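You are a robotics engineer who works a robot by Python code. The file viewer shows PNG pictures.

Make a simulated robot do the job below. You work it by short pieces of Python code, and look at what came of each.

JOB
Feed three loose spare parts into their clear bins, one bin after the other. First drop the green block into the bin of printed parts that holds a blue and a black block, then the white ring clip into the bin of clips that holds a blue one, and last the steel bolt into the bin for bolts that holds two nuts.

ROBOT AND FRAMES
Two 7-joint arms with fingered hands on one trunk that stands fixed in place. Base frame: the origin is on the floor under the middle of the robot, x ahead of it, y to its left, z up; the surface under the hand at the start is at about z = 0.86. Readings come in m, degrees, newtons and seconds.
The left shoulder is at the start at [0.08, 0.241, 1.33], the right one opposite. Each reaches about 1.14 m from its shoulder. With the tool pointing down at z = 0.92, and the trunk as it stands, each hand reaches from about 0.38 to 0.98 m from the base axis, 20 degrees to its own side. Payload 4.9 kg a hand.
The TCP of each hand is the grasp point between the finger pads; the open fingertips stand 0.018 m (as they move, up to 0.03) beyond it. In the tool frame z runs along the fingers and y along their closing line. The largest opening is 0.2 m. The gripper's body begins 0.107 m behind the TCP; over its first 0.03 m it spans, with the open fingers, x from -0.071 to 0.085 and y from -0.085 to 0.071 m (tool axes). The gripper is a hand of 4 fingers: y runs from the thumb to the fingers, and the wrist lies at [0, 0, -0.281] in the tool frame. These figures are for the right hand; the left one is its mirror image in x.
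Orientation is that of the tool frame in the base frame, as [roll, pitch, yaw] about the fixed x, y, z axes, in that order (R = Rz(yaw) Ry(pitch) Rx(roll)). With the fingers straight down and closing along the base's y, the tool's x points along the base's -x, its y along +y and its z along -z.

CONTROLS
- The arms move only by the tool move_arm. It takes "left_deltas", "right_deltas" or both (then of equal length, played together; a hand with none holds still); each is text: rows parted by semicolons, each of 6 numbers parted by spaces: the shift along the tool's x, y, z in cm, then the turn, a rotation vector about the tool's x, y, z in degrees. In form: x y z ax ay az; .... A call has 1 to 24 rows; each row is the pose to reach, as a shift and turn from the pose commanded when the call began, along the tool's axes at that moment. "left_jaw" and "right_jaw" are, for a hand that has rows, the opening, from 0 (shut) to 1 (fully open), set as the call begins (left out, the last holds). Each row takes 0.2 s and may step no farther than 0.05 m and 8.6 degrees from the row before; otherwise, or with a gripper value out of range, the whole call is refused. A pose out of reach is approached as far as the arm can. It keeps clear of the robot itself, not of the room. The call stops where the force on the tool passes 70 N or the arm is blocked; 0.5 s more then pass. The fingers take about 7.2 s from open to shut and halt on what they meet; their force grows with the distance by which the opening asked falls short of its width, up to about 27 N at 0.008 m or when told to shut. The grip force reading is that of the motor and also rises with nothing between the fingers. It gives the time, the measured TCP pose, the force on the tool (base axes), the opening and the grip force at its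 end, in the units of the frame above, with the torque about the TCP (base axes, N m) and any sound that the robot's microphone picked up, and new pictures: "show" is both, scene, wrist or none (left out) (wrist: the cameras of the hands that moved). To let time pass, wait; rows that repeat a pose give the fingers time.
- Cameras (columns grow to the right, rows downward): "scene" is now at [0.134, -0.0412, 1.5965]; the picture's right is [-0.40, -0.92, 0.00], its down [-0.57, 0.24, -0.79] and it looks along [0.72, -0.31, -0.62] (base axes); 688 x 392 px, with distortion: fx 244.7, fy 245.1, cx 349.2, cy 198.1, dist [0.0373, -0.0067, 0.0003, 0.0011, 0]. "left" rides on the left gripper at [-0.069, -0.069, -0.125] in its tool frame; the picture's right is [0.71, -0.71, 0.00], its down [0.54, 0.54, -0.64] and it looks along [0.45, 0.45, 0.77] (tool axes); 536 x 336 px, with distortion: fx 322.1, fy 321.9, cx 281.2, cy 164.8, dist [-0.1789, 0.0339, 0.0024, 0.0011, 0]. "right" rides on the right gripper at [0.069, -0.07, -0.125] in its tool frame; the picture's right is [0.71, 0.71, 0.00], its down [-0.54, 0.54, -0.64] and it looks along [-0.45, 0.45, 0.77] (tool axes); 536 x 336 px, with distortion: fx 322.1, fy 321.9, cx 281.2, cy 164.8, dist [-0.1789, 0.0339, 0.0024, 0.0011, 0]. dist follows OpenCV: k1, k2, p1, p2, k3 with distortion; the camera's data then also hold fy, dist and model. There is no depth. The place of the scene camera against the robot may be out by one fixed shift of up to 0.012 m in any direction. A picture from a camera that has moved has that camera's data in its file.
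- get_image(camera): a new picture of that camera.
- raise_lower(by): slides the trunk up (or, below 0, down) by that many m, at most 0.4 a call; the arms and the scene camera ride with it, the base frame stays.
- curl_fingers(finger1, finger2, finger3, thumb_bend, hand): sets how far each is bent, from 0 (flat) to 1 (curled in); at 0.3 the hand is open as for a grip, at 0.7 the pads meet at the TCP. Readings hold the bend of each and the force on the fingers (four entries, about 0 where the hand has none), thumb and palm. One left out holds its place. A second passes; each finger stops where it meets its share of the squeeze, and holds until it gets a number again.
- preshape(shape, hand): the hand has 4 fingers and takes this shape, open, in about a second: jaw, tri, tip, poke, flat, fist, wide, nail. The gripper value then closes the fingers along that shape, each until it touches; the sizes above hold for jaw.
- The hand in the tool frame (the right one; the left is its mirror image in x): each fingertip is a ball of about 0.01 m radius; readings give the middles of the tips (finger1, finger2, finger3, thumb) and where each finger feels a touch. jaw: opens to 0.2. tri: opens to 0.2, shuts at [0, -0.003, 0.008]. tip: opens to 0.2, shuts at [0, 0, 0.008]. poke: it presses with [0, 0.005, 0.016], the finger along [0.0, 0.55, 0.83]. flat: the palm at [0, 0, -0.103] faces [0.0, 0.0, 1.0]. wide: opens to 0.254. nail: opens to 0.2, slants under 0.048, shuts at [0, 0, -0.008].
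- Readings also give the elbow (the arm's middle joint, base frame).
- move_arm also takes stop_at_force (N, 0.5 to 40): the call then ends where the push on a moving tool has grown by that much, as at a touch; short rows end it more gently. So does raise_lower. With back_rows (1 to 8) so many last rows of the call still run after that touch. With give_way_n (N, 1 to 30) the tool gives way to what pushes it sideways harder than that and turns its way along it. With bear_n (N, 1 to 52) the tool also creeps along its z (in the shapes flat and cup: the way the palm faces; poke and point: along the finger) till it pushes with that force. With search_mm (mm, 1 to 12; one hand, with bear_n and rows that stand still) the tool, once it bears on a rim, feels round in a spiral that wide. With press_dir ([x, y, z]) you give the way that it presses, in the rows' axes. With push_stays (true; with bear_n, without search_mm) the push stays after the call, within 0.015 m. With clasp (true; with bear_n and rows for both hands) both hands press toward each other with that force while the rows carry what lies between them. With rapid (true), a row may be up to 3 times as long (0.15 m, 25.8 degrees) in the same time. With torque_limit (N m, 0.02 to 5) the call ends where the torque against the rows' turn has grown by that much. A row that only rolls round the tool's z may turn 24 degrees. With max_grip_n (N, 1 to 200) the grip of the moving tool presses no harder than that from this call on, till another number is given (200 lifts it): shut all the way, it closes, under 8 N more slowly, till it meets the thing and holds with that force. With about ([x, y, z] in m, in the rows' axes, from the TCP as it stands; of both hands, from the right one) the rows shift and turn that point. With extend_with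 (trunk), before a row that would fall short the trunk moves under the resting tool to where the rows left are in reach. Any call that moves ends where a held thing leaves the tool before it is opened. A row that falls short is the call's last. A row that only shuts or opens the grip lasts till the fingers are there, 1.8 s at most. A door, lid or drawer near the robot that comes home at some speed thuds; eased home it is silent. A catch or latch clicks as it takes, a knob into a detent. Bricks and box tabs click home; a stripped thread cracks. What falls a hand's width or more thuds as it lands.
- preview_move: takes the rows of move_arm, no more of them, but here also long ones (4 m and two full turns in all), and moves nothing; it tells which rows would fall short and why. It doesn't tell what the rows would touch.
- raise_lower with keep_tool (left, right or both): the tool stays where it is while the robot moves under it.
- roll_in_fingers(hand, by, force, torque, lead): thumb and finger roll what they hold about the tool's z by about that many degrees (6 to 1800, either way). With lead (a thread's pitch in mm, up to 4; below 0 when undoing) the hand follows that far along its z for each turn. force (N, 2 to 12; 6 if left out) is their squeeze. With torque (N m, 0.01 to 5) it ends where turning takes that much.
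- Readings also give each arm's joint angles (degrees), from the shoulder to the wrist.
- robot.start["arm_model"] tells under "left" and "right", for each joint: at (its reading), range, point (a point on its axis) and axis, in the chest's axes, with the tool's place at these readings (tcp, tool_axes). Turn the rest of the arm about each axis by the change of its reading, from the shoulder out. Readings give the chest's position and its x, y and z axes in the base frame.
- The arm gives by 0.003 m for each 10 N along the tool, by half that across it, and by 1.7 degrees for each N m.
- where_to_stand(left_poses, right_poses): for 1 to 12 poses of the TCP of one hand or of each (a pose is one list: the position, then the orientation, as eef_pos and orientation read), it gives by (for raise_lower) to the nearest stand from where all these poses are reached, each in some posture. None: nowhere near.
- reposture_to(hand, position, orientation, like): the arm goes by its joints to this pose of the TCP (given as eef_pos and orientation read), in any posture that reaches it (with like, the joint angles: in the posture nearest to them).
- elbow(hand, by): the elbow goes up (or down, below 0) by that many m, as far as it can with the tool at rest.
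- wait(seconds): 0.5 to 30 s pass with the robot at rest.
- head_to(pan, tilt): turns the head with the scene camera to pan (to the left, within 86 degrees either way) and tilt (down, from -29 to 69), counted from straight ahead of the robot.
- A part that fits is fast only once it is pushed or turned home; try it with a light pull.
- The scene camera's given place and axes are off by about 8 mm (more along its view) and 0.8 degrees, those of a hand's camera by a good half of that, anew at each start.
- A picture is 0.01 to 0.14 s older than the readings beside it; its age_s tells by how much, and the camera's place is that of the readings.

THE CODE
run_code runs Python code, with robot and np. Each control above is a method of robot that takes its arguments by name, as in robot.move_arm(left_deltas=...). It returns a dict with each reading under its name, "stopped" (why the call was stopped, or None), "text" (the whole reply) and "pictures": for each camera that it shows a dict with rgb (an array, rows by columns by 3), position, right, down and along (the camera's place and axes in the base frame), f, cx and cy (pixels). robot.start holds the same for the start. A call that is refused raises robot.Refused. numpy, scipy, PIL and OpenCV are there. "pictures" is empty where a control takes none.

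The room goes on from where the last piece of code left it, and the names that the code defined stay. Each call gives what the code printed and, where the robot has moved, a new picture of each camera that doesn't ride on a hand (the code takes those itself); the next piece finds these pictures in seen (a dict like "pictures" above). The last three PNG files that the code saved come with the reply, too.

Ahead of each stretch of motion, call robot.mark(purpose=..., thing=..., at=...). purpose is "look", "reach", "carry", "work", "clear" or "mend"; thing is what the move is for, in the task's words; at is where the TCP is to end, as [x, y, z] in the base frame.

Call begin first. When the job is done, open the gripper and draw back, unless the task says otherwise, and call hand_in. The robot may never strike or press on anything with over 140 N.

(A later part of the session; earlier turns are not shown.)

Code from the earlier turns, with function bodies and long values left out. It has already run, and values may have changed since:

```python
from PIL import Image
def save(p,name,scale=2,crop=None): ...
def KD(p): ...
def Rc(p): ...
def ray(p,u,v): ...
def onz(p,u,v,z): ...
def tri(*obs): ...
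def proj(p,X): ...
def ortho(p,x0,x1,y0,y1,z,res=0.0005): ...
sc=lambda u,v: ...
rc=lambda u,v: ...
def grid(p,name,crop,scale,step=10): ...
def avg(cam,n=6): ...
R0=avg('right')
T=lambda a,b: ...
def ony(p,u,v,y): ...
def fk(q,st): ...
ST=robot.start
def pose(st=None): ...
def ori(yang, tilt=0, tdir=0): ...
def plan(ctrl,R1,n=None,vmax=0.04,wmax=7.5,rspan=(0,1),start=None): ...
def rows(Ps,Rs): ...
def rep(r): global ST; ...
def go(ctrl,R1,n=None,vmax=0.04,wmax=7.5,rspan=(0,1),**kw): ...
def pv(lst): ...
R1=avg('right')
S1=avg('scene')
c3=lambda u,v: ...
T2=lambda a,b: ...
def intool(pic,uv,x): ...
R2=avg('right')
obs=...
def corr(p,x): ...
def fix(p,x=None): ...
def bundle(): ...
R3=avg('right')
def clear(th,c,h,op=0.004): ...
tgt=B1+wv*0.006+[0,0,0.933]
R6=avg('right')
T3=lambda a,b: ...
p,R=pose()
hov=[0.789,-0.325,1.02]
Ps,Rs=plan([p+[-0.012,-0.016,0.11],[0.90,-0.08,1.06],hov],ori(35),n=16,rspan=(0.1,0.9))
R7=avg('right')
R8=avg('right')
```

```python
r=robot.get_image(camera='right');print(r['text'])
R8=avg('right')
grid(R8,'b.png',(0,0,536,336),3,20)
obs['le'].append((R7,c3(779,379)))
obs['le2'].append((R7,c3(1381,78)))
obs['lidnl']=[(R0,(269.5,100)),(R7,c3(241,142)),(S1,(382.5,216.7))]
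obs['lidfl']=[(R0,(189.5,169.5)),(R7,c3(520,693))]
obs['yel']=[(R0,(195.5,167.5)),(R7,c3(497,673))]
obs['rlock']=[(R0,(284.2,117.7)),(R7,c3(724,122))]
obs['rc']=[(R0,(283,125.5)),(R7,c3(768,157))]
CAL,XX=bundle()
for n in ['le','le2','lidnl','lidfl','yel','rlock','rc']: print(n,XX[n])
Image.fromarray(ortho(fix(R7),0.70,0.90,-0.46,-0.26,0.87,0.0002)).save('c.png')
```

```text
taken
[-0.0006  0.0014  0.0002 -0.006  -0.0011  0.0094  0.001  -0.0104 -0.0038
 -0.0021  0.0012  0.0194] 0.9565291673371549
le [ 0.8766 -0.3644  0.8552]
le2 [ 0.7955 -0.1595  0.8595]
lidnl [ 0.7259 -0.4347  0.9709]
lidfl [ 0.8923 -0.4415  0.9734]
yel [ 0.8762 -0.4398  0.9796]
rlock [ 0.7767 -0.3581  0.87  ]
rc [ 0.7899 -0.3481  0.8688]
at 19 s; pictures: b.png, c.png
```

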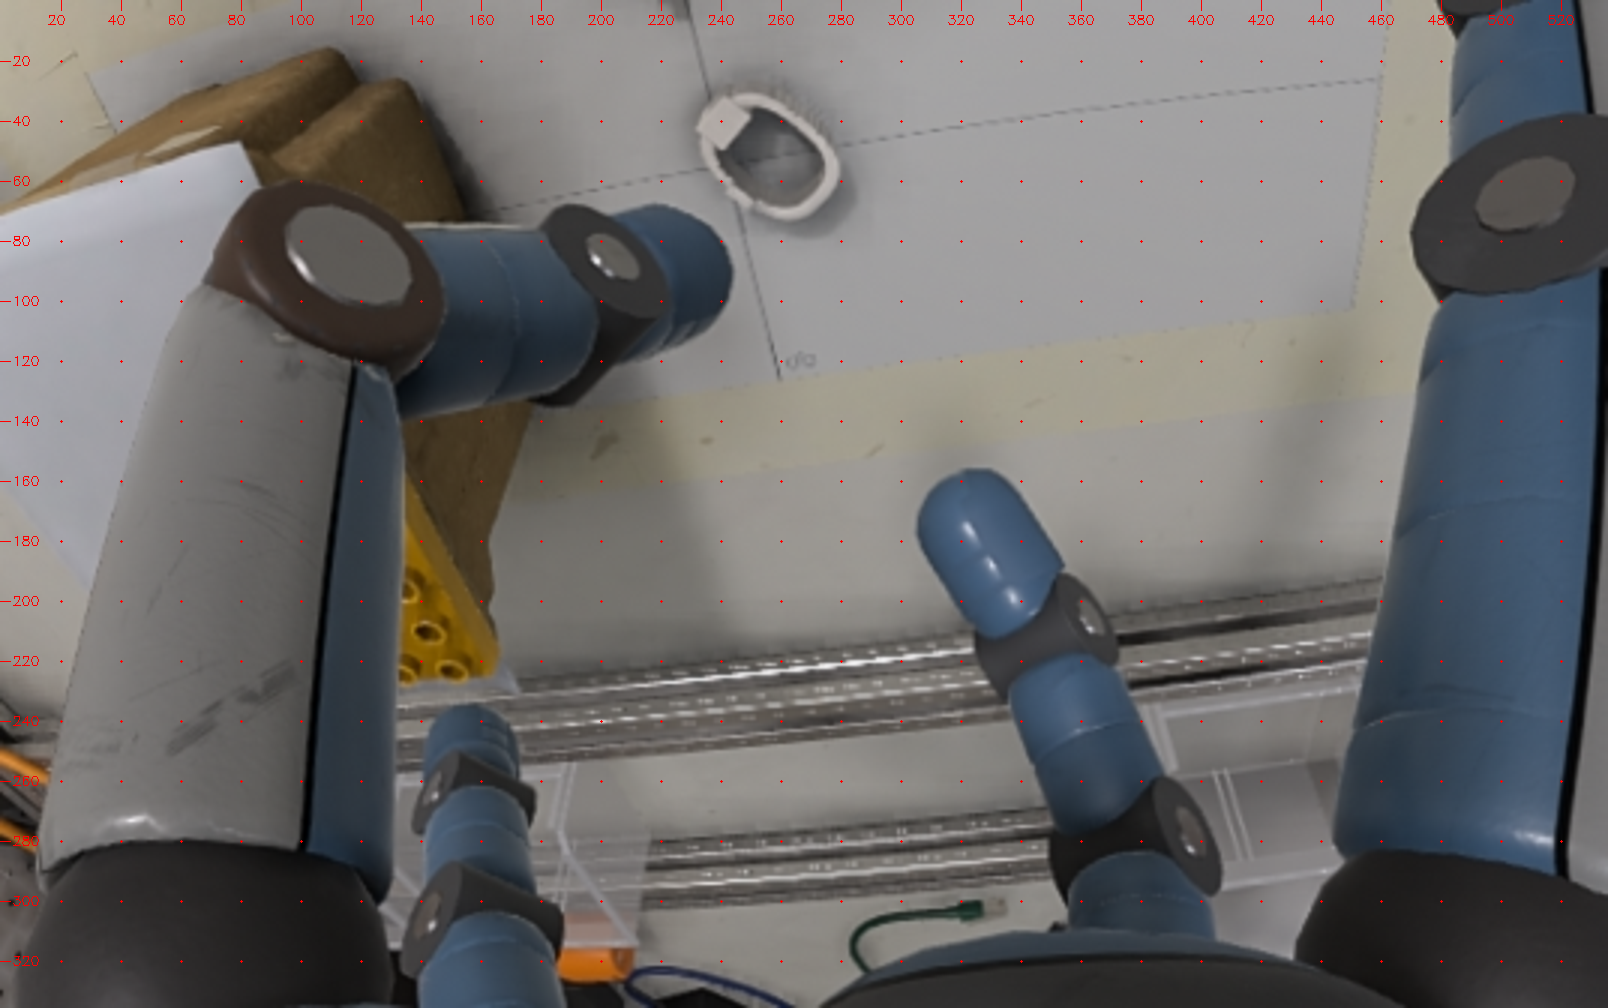

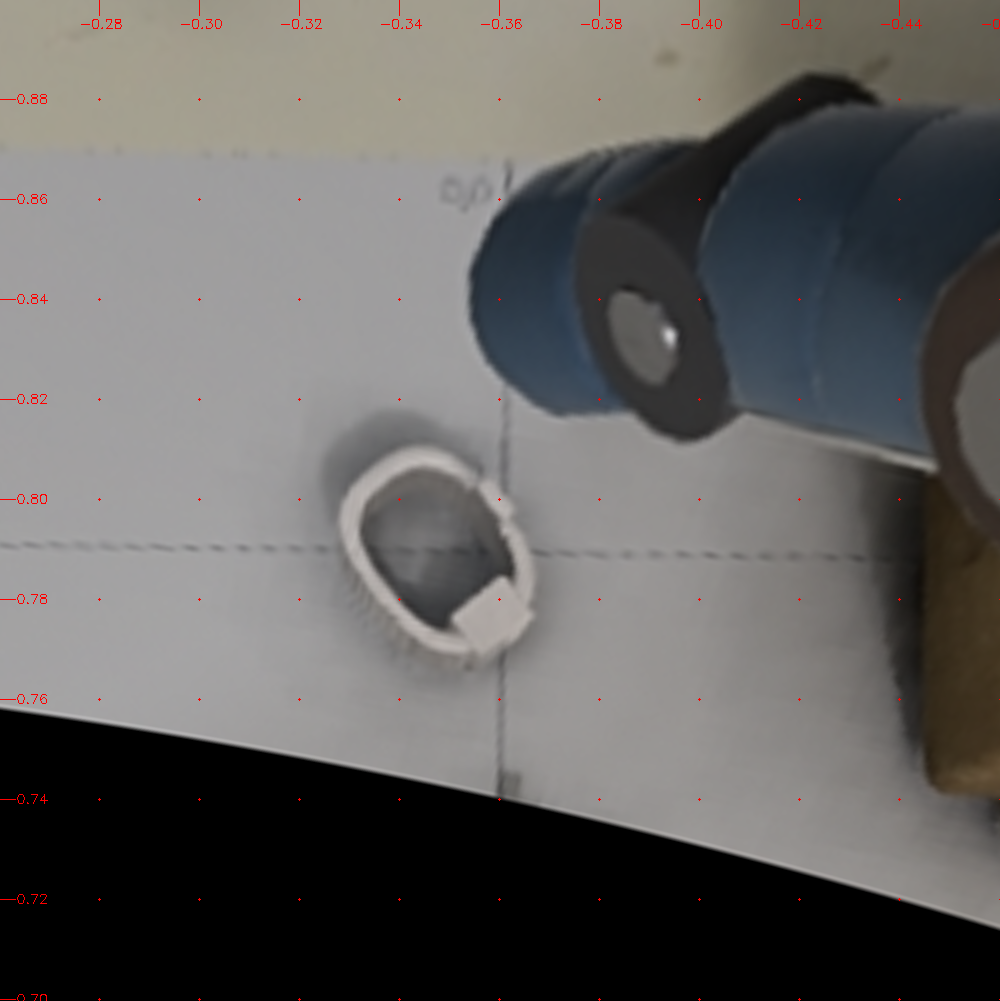

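```python
r=rep(robot.wait(seconds=1.5))
```

```text
time: 20.8
right_eef_pos: [0.7873, -0.3263, 1.0214]
right_orientation: [179.8, 0.0, 125.0]
right_contact_force: [-0.6, 0.4, 0.4]
right_mean force: [0.0, 0.18, -0.2]
right_moment: [0.0, 0.02, 0.01]
right_width: 0.0924
right_grip_force: 0.0
right_shape: fingers
right_bend: [0.34, 0.57, 0.34, 0.57]
right_finger forces: [0.0, 0.1, 0.1, 0.0, 0.0, 0.0]
right_fingertips: [[0.0989, 0.0004, 0.014], [-0.0004, 0.0421, 0.0081], [-0.0989, 0.0003, 0.0141], [0.0001, -0.0421, 0.0081]]
right_joint angles: [-31.7, 93.3, 97.3, 82.0, 86.3, 83.0, 95.0]
right_elbow: [0.4793, -0.0427, 1.3516]
trunk travel left (down, up): [-0.348, 0.492]
chest position: [0.0078, -0.0003, 1.3298]
chest axes: [[1.0, 0.0, -0.0054], [0.0, 1.0, -0.0006], [0.0054, 0.0006, 1.0]]
head pan, tilt: [-23.3, 37.7]
at 21 s; pictures: scene
```

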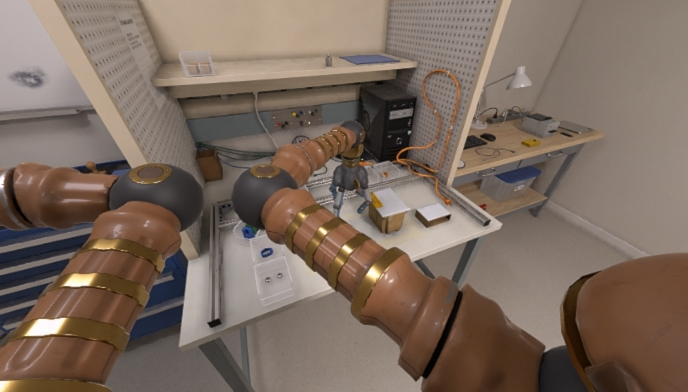

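```python
robot.mark(purpose='reach',thing='white ring clip',at=[0.79,-0.348,0.878])
r=go([[0.788,-0.326,0.93],[0.79,-0.346,0.897]],ori(35),n=18)
R9=avg('right');S9=avg('scene');ST9=ST
grid(R9,'a.png',(0,0,536,336),3,20)
grid(S9,'b.png',(300,150,440,270),8)
```

```text
time: 24.8
right_eef_pos: [0.7894, -0.3461, 0.8948]
right_orientation: [-179.7, 0.2, 125.2]
right_contact_force: [-0.3, 0.3, 0.6]
right_moment: [-0.03, 0.02, -0.01]
right_width: 0.0572
right_grip_force: 0.2
right_shape: fingers
right_bend: [0.49, 0.57, 0.48, 0.57]
right_finger forces: [0.0, 0.0, 0.0, 0.0, 0.0, 0.1]
right_fingertips: [[0.0573, -0.0002, 0.0192], [-0.0004, 0.0421, 0.0081], [-0.0592, 0.0005, 0.0181], [0.0001, -0.0421, 0.0081]]
right_joint angles: [-27.9, 84.9, 103.1, 76.5, 91.9, 75.7, 95.5]
right_elbow: [0.4936, -0.0708, 1.2813]
right joints allow a turn about the tool's z of: [70.0, -270.0]
trunk travel left (down, up): [-0.348, 0.492]
chest position: [0.0079, -0.0004, 1.3298]
chest axes: [[1.0, 0.0, -0.0055], [0.0, 1.0, -0.0005], [0.0055, 0.0005, 1.0]]
head pan, tilt: [-23.3, 37.7]
at 25 s; pictures: scene, a.png, b.png
```

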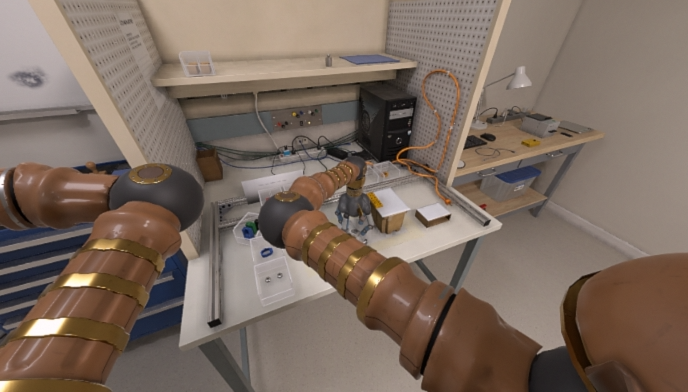

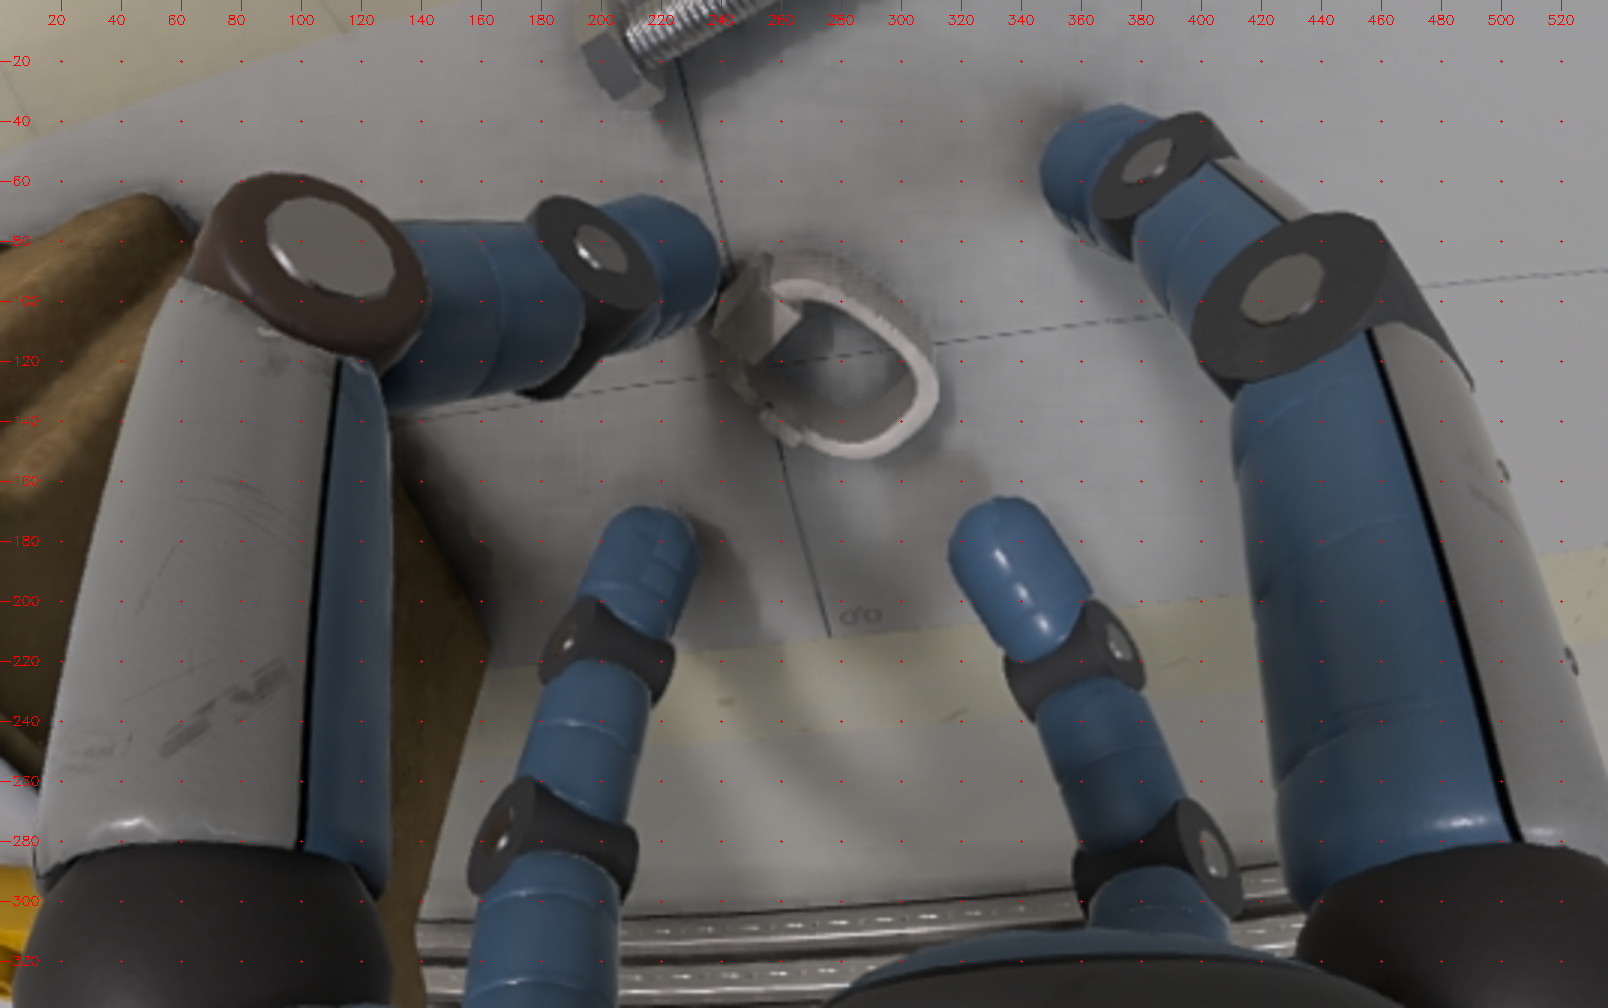

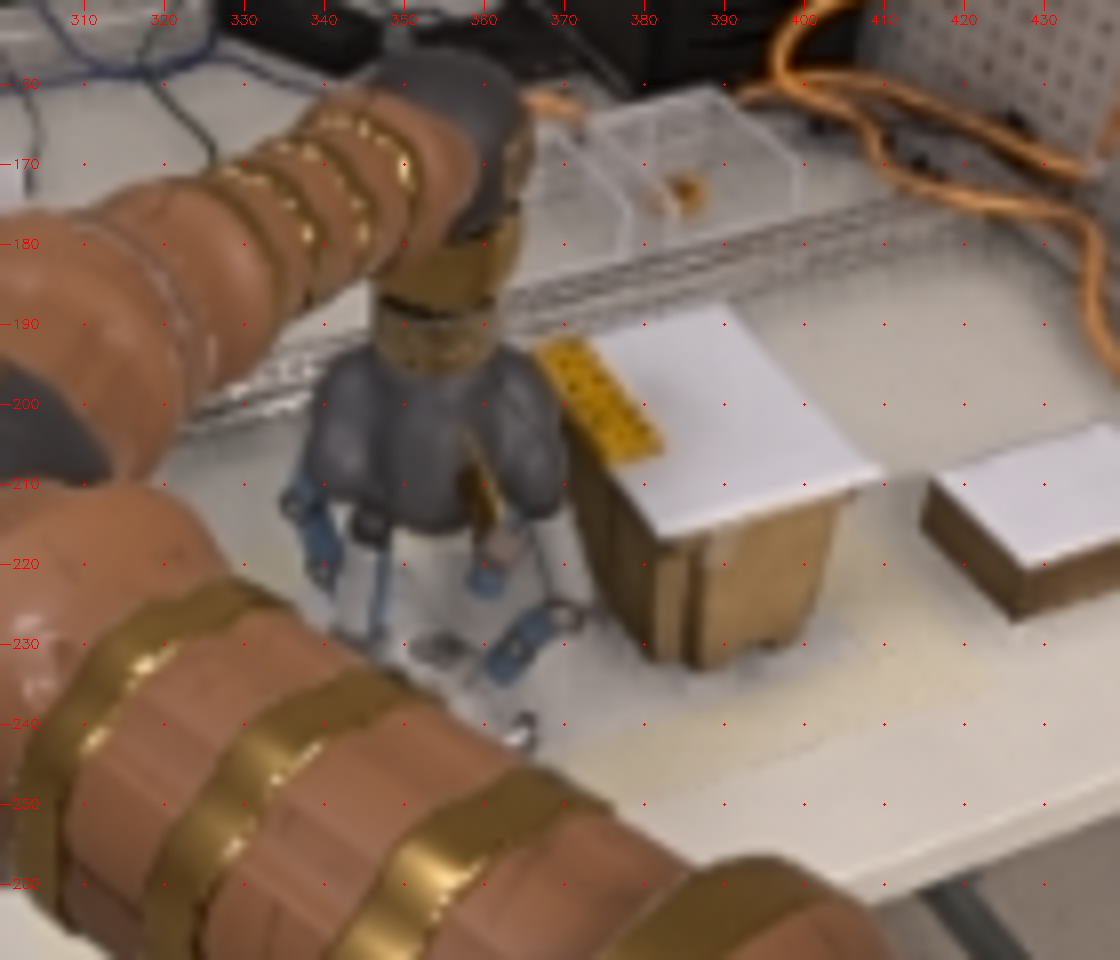

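```python
obs['le'].append((R9,c3(830,638)))
obs['rc'].append((R9,c3(826,366)))
obs['rl1']=[(R7,c3(751,118)),(R9,c3(800,317))]
obs['rl2']=[(R7,c3(725,149)),(R9,c3(758,364))]
obs['spot']=[(R7,c3(707,440)),(R9,c3(727,701)),(R1,c3(79,91))]
obs['spot2']=[(R7,c3(875,450)),(R9,c3(956,712)),(R2,c3(118,355)),(R3,c3(131,344))]
obs['o0']=[(R8,c3(801,359)),(R9,c3(861,615)),(R1,c3(215,35)),(R2,c3(26,162)),(R3,c3(41,152))]
CAL,XX=bundle()
p,R=pose()
for n in ['le','le2','spot','spot2','o0','rl1','rl2','rc','bnr']: print(n,XX[n],R.inv().apply(XX[n]-p))
Image.fromarray(ortho(fix(R9),0.69,0.85,-0.43,-0.27,0.87,0.00016)).save('c.png')
```

```text
[-0.0001  0.0015 -0.0015 -0.0062 -0.0026  0.0051  0.0009 -0.0105 -0.0044
 -0.0017  0.0016  0.0184] 0.9588664537253576
le [ 0.8762 -0.3651  0.8574] [-0.0654  0.0602  0.0373]
le2 [ 0.7947 -0.1597  0.8597] [0.1494 0.112  0.034 ]
spot [ 0.8976 -0.398   0.8575] [-0.1046  0.0587  0.0373]
spot2 [ 0.9123 -0.3364  0.8585] [-0.0628  0.1062  0.0359]
o0 [ 0.8685 -0.3556  0.8583] [-0.0532  0.0593  0.0364]
rl1 [ 0.7763 -0.3513  0.8711] [ 0.0034 -0.0136  0.0237]
rl2 [ 0.7829 -0.3604  0.8743] [-0.0078 -0.0135  0.0206]
rc [ 0.7894 -0.3491  0.8688] [-0.0024 -0.0016  0.0261]
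bnr [ 0.834 -0.195  0.859] [0.0979 0.1237 0.0348]
at 25 s; pictures: c.png
```

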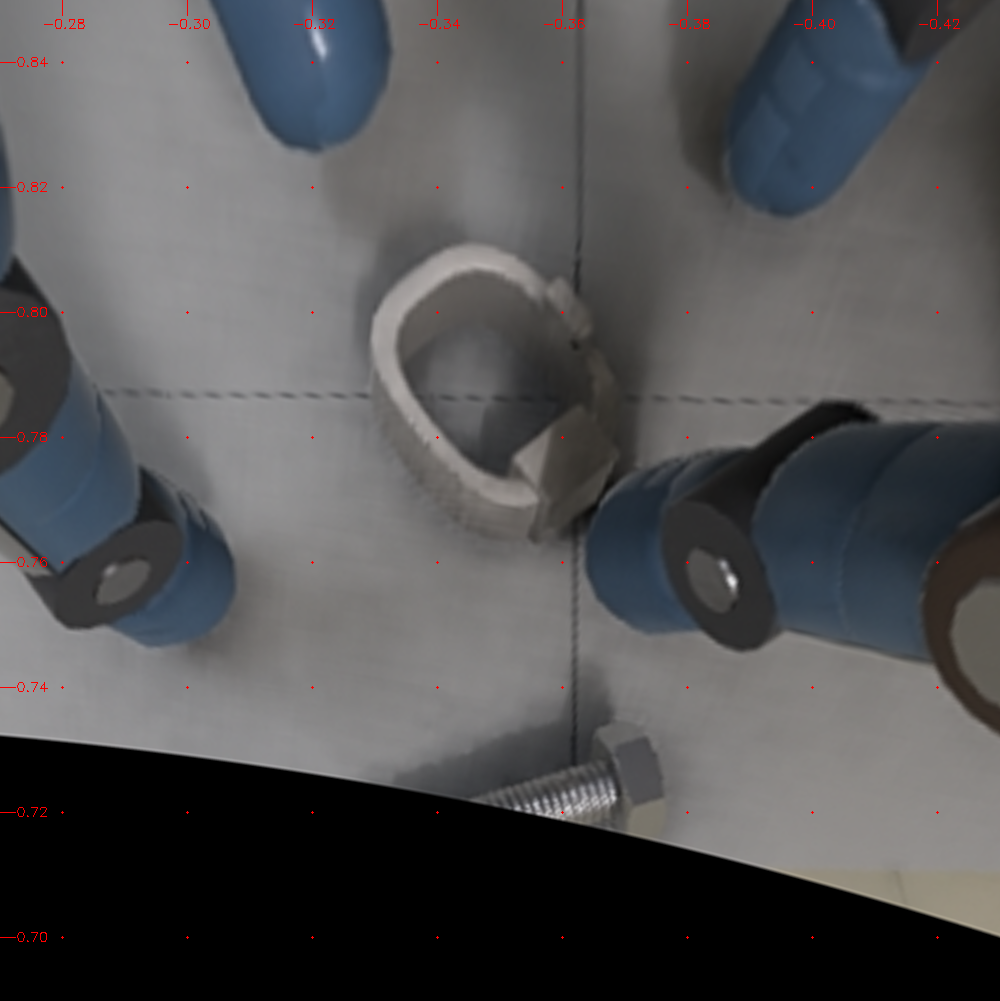

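```python
r=rep(robot.curl_fingers(finger2=0.6,thumb_bend=0.6,hand='right'))
zt=max(t[2] for t in ST['right_fingertips']);print(zt)
```

```text
time: 25.9
right_eef_pos: [0.7894, -0.3461, 0.8948]
right_orientation: [-179.7, 0.2, 125.2]
right_contact_force: [-0.1, 0.1, 1.6]
right_mean force: [-0.03, -0.18, -0.06]
right_moment: [-0.04, 0.03, 0.0]
right_width: 0.0534
right_grip_force: 0.1
right_shape: fingers
right_bend: [0.49, 0.6, 0.48, 0.6]
right_finger forces: [0.1, 0.0, 0.0, 0.0, 0.0, 0.0]
right_fingertips: [[0.0573, -0.0002, 0.0192], [0.0004, 0.034, 0.0081], [-0.0592, 0.0005, 0.0181], [-0.0006, -0.0349, 0.0082]]
right_joint angles: [-27.9, 84.9, 103.1, 76.5, 91.9, 75.7, 95.4]
right_elbow: [0.4936, -0.0708, 1.2813]
trunk travel left (down, up): [-0.348, 0.492]
chest position: [0.0079, -0.0005, 1.3298]
chest axes: [[1.0, 0.0, -0.0055], [0.0, 1.0, -0.0005], [0.0055, 0.0005, 1.0]]
head pan, tilt: [-23.3, 37.7]
0.0192
at 26 s; pictures: scene
```

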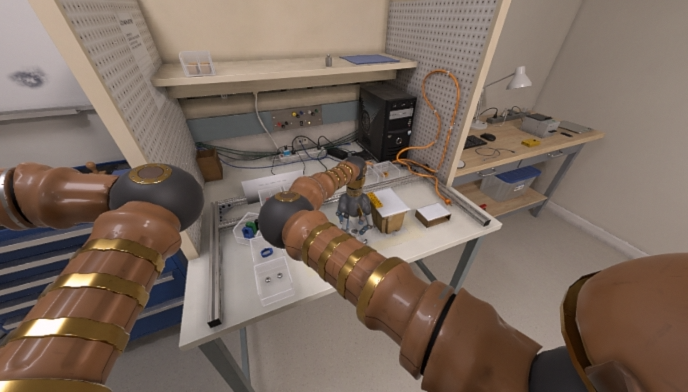

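```python
r=rep(robot.curl_fingers(finger1=0.61,finger3=0.61,finger2=0.6,thumb_bend=0.6,hand='right'))
```

```text
time: 27.2
right_eef_pos: [0.7894, -0.3461, 0.8948]
right_orientation: [-179.7, 0.2, 125.2]
right_contact_force: [-0.2, -0.7, -0.5]
right_mean force: [-0.15, 0.03, 0.17]
right_moment: [0.02, -0.01, -0.03]
right_width: 0.0432
right_grip_force: 0.0
right_shape: fingers
right_bend: [0.53, 0.6, 0.5, 0.6]
right_finger forces: [0.1, 0.1, 0.0, 0.0, 0.0, 0.1]
right_fingertips: [[0.0472, 0.0001, 0.0153], [0.0004, 0.034, 0.0081], [-0.054, 0.0009, 0.0192], [0.0001, -0.0323, 0.0054]]
right_joint angles: [-27.9, 84.9, 103.1, 76.5, 91.9, 75.7, 95.4]
right_elbow: [0.4936, -0.0708, 1.2813]
trunk travel left (down, up): [-0.348, 0.492]
chest position: [0.0079, -0.0005, 1.3298]
chest axes: [[1.0, 0.0, -0.0055], [0.0, 1.0, -0.0005], [0.0055, 0.0005, 1.0]]
head pan, tilt: [-23.3, 37.7]
at 27 s; pictures: scene
```

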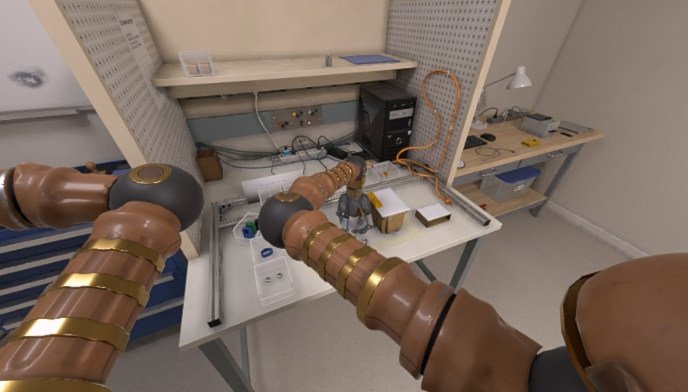

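```python
r=go([[0.7888,-0.3485,0.891]],ori(35),n=6,max_grip_n=25)
```

```text
time: 28.9
right_eef_pos: [0.7882, -0.3492, 0.8924]
right_orientation: [180.0, -0.1, 125.1]
right_contact_force: [-0.9, -0.8, -0.1]
right_moment: [0.04, 0.04, -0.02]
right_width: 0.0329
right_grip_force: 0.0
right_shape: fingers
right_bend: [0.61, 0.6, 0.59, 0.6]
right_finger forces: [0.0, 0.0, 0.0, 0.1, 0.1, 0.0]
right_fingertips: [[0.0332, -0.0003, 0.0077], [0.0004, 0.034, 0.0081], [-0.0346, 0.0007, 0.0098], [-0.0004, -0.035, 0.0079]]
right_joint angles: [-27.5, 84.8, 103.5, 76.4, 92.3, 75.6, 95.0]
right_elbow: [0.4946, -0.0739, 1.2791]
right joints allow a turn about the tool's z of: [70.0, -270.0]
trunk travel left (down, up): [-0.348, 0.492]
chest position: [0.0079, -0.0005, 1.3298]
chest axes: [[1.0, 0.0, -0.0055], [0.0, 1.0, -0.0004], [0.0055, 0.0004, 1.0]]
head pan, tilt: [-23.3, 37.7]
at 29 s; pictures: scene
```

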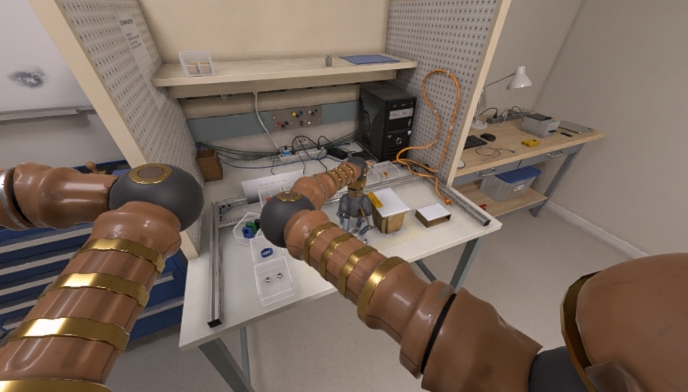

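```python
r=go([[0.7886,-0.3488,0.8775]],ori(35),n=4,stop_at_force=3)
R10=avg('right')
grid(R10,'a.png',(0,0,536,336),3,20)
```

```text
time: 30.3
right_eef_pos: [0.7889, -0.3488, 0.8798]
right_orientation: [180.0, -0.1, 125.1]
right_contact_force: [-0.1, -0.8, -0.1]
right_moment: [0.0, 0.02, 0.02]
right_width: 0.0328
right_grip_force: 0.5
right_shape: fingers
right_bend: [0.61, 0.6, 0.61, 0.6]
right_finger forces: [0.0, 0.1, 0.1, 0.1, 0.2, 0.0]
right_fingertips: [[0.0332, -0.0003, 0.0077], [0.0004, 0.034, 0.0081], [-0.0324, -0.0006, 0.0073], [-0.0004, -0.035, 0.0079]]
right_touch: [-, -, -, [-0.0035, -0.0367, 0.02]]
right_joint angles: [-27.2, 84.0, 104.0, 75.7, 92.7, 74.9, 95.3]
right_elbow: [0.4946, -0.0755, 1.2743]
right joints allow a turn about the tool's z of: [70.0, -270.0]
trunk travel left (down, up): [-0.348, 0.492]
chest position: [0.0079, -0.0005, 1.3297]
chest axes: [[1.0, 0.0, -0.0055], [0.0, 1.0, -0.0004], [0.0055, 0.0004, 1.0]]
head pan, tilt: [-23.3, 37.7]
stopped in row 4 (right hand): the force on the tool changed by as much as was asked; the commanded pose now lies on the row's line, as far along as the tool got
at 30 s; pictures: scene, a.png
```

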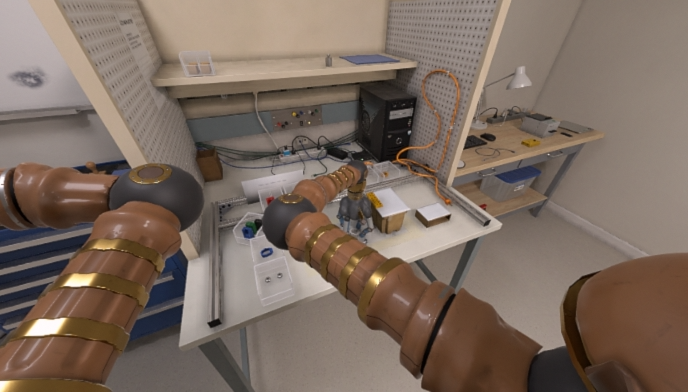

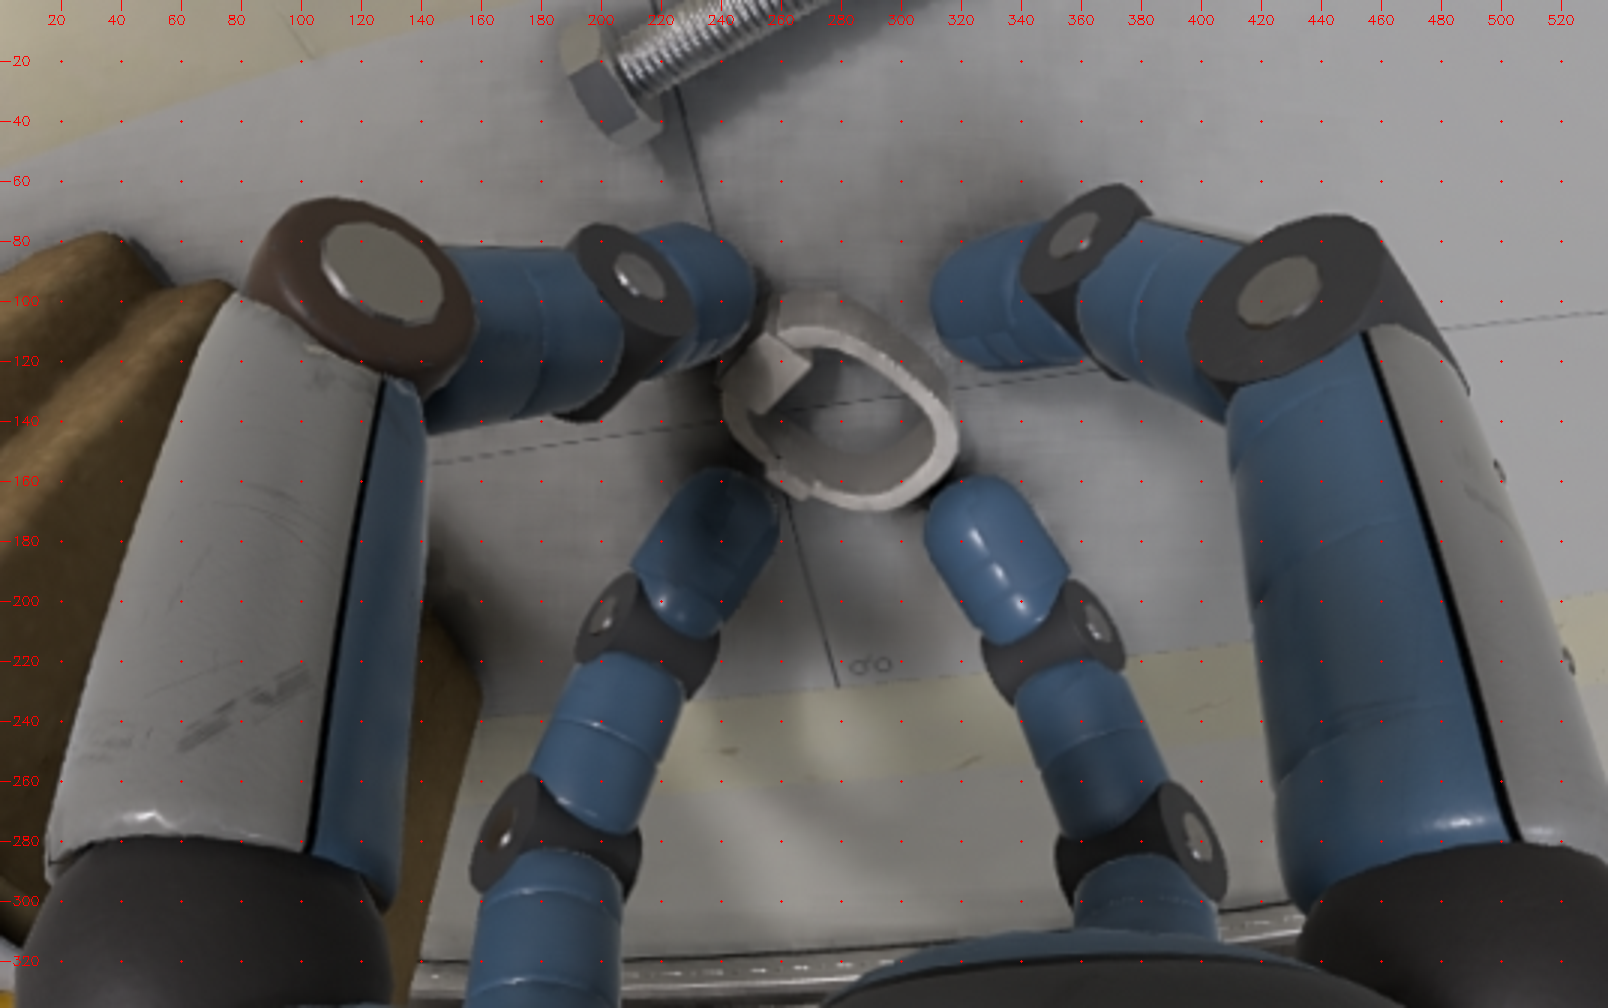

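```python
r=rep(robot.curl_fingers(finger1=0.66,finger3=0.66,finger2=0.64,thumb_bend=0.64,hand='right'))
R11=avg('right')
grid(R11,'a.png',(0,0,536,336),3,20)
```

```text
time: 31.6
right_eef_pos: [0.79, -0.3483, 0.8833]
right_orientation: [179.8, 0.2, 125.3]
right_contact_force: [1.7, -0.7, 6.9]
right_mean force: [0.42, -0.22, 3.99]
right_moment: [-0.1, -0.13, 0.0]
right_width: 0.018
right_grip_force: 13.6
right_shape: fingers
right_bend: [0.65, 0.61, 0.63, 0.62]
right_finger forces: [5.1, 5.8, 11.5, 0.0, 5.7, 0.0]
right_fingertips: [[0.0214, 0.0001, 0.0103], [0.0011, 0.0299, 0.0109], [-0.0247, -0.0004, 0.0115], [-0.0007, -0.0245, 0.0061]]
right_touch: [[0.0146, -0.001, 0.0102], [0.002, 0.0228, 0.0114], [-0.0213, 0.0001, 0.0158], [-0.0021, -0.0177, 0.0069]]
right_joint angles: [-27.3, 84.2, 103.9, 75.9, 92.9, 74.8, 95.1]
right_elbow: [0.4934, -0.0741, 1.2757]
trunk travel left (down, up): [-0.348, 0.492]
chest position: [0.0074, -0.0002, 1.3298]
chest axes: [[1.0, 0.0, -0.0051], [-0.0001, 1.0, -0.0007], [0.0051, 0.0007, 1.0]]
head pan, tilt: [-23.3, 37.7]
at 32 s; pictures: scene, a.png
```

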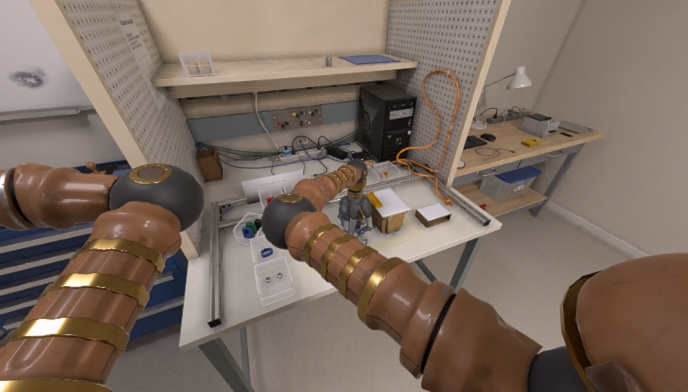

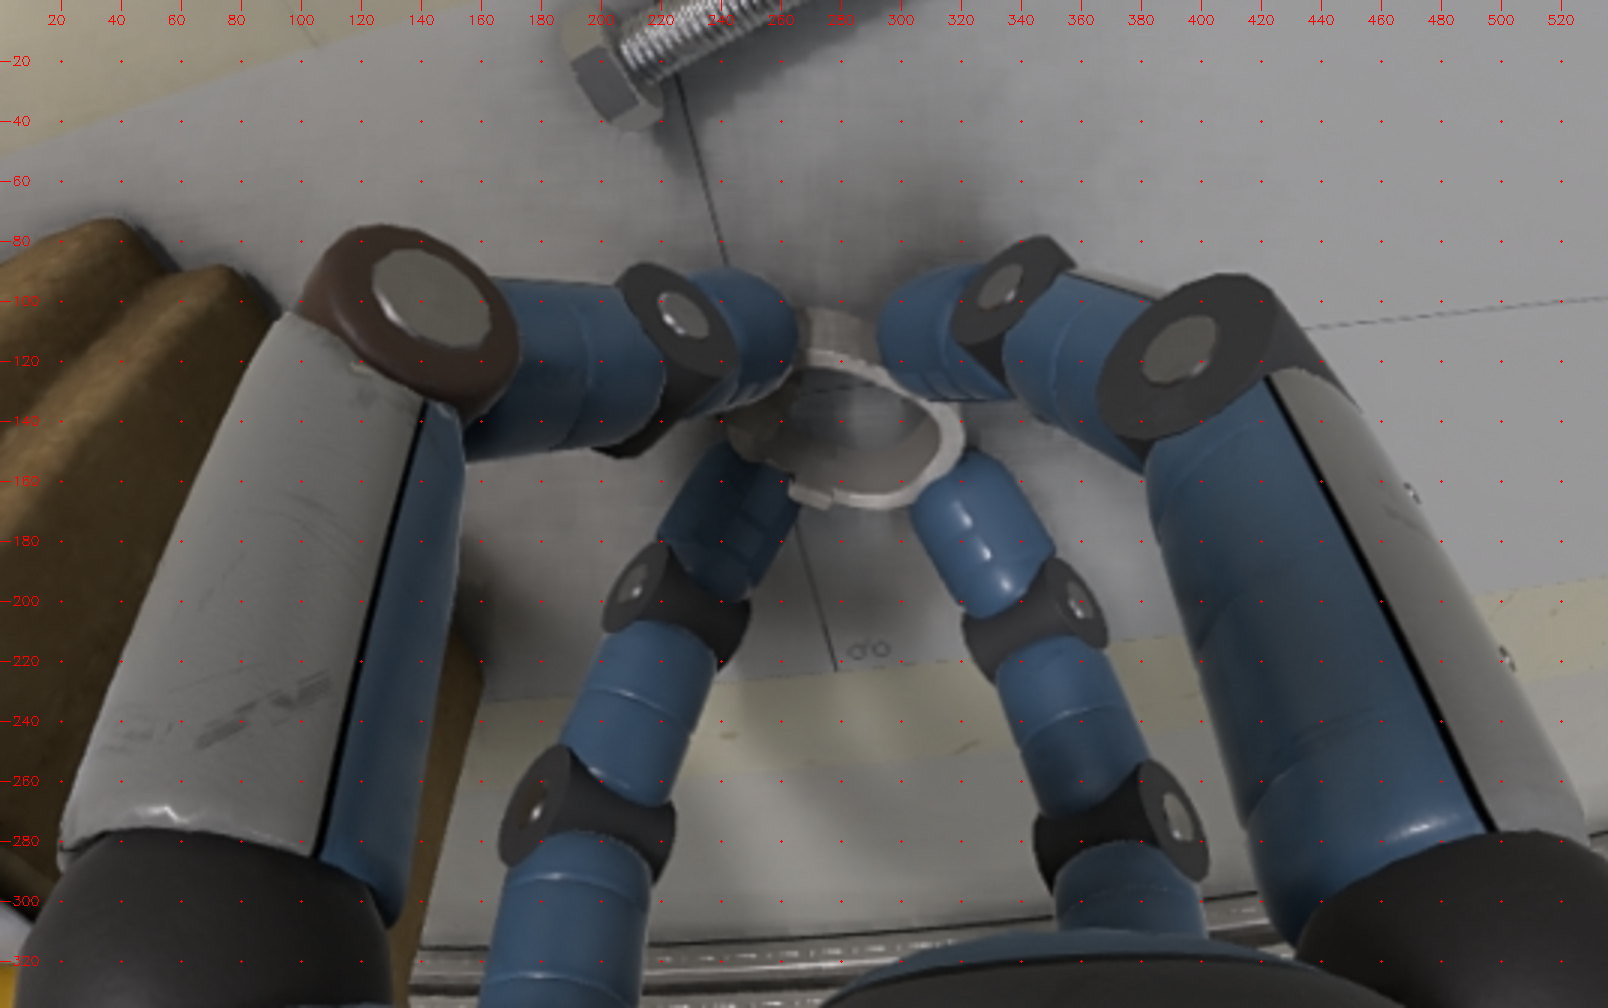

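```python
p,R=pose()
Ps,Rs=plan([p+[0,0.005,0.12],[0.786,-0.2,1.02],[0.783,-0.003,0.975]],ori(45),n=15,rspan=(0.3,1))
print(Ps);t=robot.preview_move(right_deltas=rows(Ps,Rs))['text'];print(t)
if t.startswith('every row'):
    robot.mark(purpose='carry',thing='white ring clip',at=[0.782,-0.002,0.925])
    r=rep(robot.move_arm(right_deltas=rows(Ps,Rs)))
    print(r['left_elbow'],r['left_eef_pos'],r['left_contact_force'])
    R12=avg('right');S12=avg('scene')
    grid(R12,'a.png',(0,0,536,336),3,20)
```

```text
[[ 0.79   -0.3481  0.8876]
 [ 0.79   -0.3466  0.9004]
 [ 0.7898 -0.3411  0.9211]
 [ 0.7895 -0.3264  0.9472]
 [ 0.7888 -0.2974  0.9722]
 [ 0.7879 -0.2619  0.9873]
 [ 0.7871 -0.2241  0.9951]
 [ 0.7863 -0.1856  0.9978]
 [ 0.7855 -0.147   0.997 ]
 [ 0.7848 -0.1086  0.9936]
 [ 0.7841 -0.0703  0.9883]
 [ 0.7836 -0.0408  0.983 ]
 [ 0.7833 -0.0198  0.9787]
 [ 0.7831 -0.0072  0.9759]
 [ 0.783  -0.003   0.975 ]]
every row is in reach
right fingertips at the last pose, as now bent (base frame): [[0.769, 0.012, 0.963], [0.805, 0.019, 0.962], [0.801, -0.022, 0.962], [0.767, -0.021, 0.967]]
time: 34.4
right_eef_pos: [0.7871, -0.1953, 0.9945]
right_orientation: [179.7, 0.0, 128.0]
right_contact_force: [0.1, -0.1, -0.9]
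right_moment: [0.0, -0.01, 0.01]
right_width: 0.0165
right_grip_force: 0.2
right_shape: fingers
right_bend: [0.66, 0.68, 0.68, 0.64]
right_finger forces: [0.0, 0.0, 0.0, 0.0, 0.0, 0.1]
right_fingertips: [[0.0191, -0.0002, 0.0075], [-0.0013, 0.0158, 0.0069], [-0.0152, -0.0037, 0.0068], [-0.0005, -0.0245, 0.0093]]
right_joint angles: [-42.8, 80.2, 84.4, 82.4, 101.1, 94.0, 103.2]
right_elbow: [0.4326, 0.0304, 1.2566]
right joints allow a turn about the tool's z of: [10.0, -280.0]
trunk travel left (down, up): [-0.348, 0.492]
chest position: [0.0078, -0.0002, 1.3293]
chest axes: [[1.0, -0.0001, -0.0054], [0.0001, 1.0, -0.0007], [0.0054, 0.0007, 1.0]]
head pan, tilt: [-23.3, 37.7]
stopped in row 8 (right hand): the held thing left the tool; the commanded pose is now the measured one
[0.507, 0.1026, 1.3688] [0.5095, 0.5141, 1.1561] [-0.6, 0.6, 0.1]
at 34 s; pictures: scene, a.png
```

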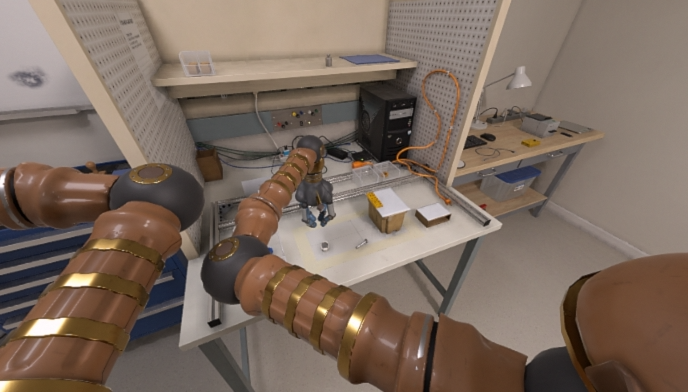

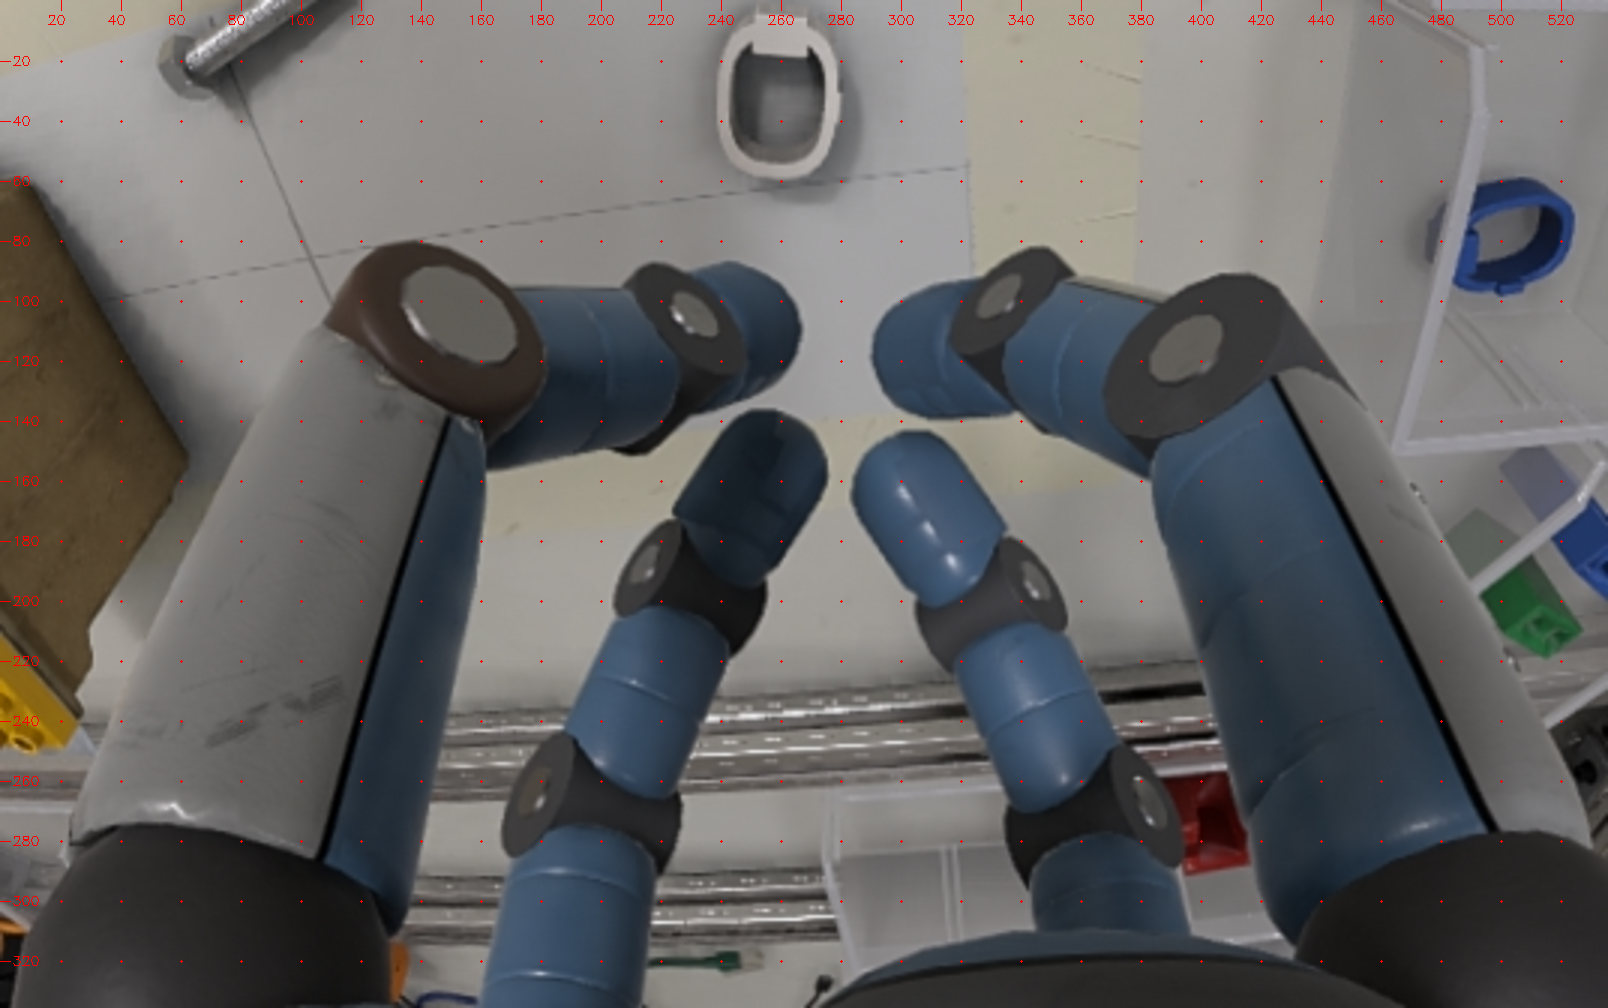

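```python
Image.fromarray(ortho(fix(R12),0.70,0.86,-0.30,-0.14,0.873,0.00016)).save('a.png')
Image.fromarray(ortho(fix(S12),0.66,0.86,-0.40,-0.14,0.87,0.00025)).save('b.png')
Image.fromarray(ortho(fix(R10),0.68,0.78,-0.40,-0.30,0.867,0.0001)).save('c.png')
```

```text
at 34 s; pictures: a.png, b.png, c.png
```

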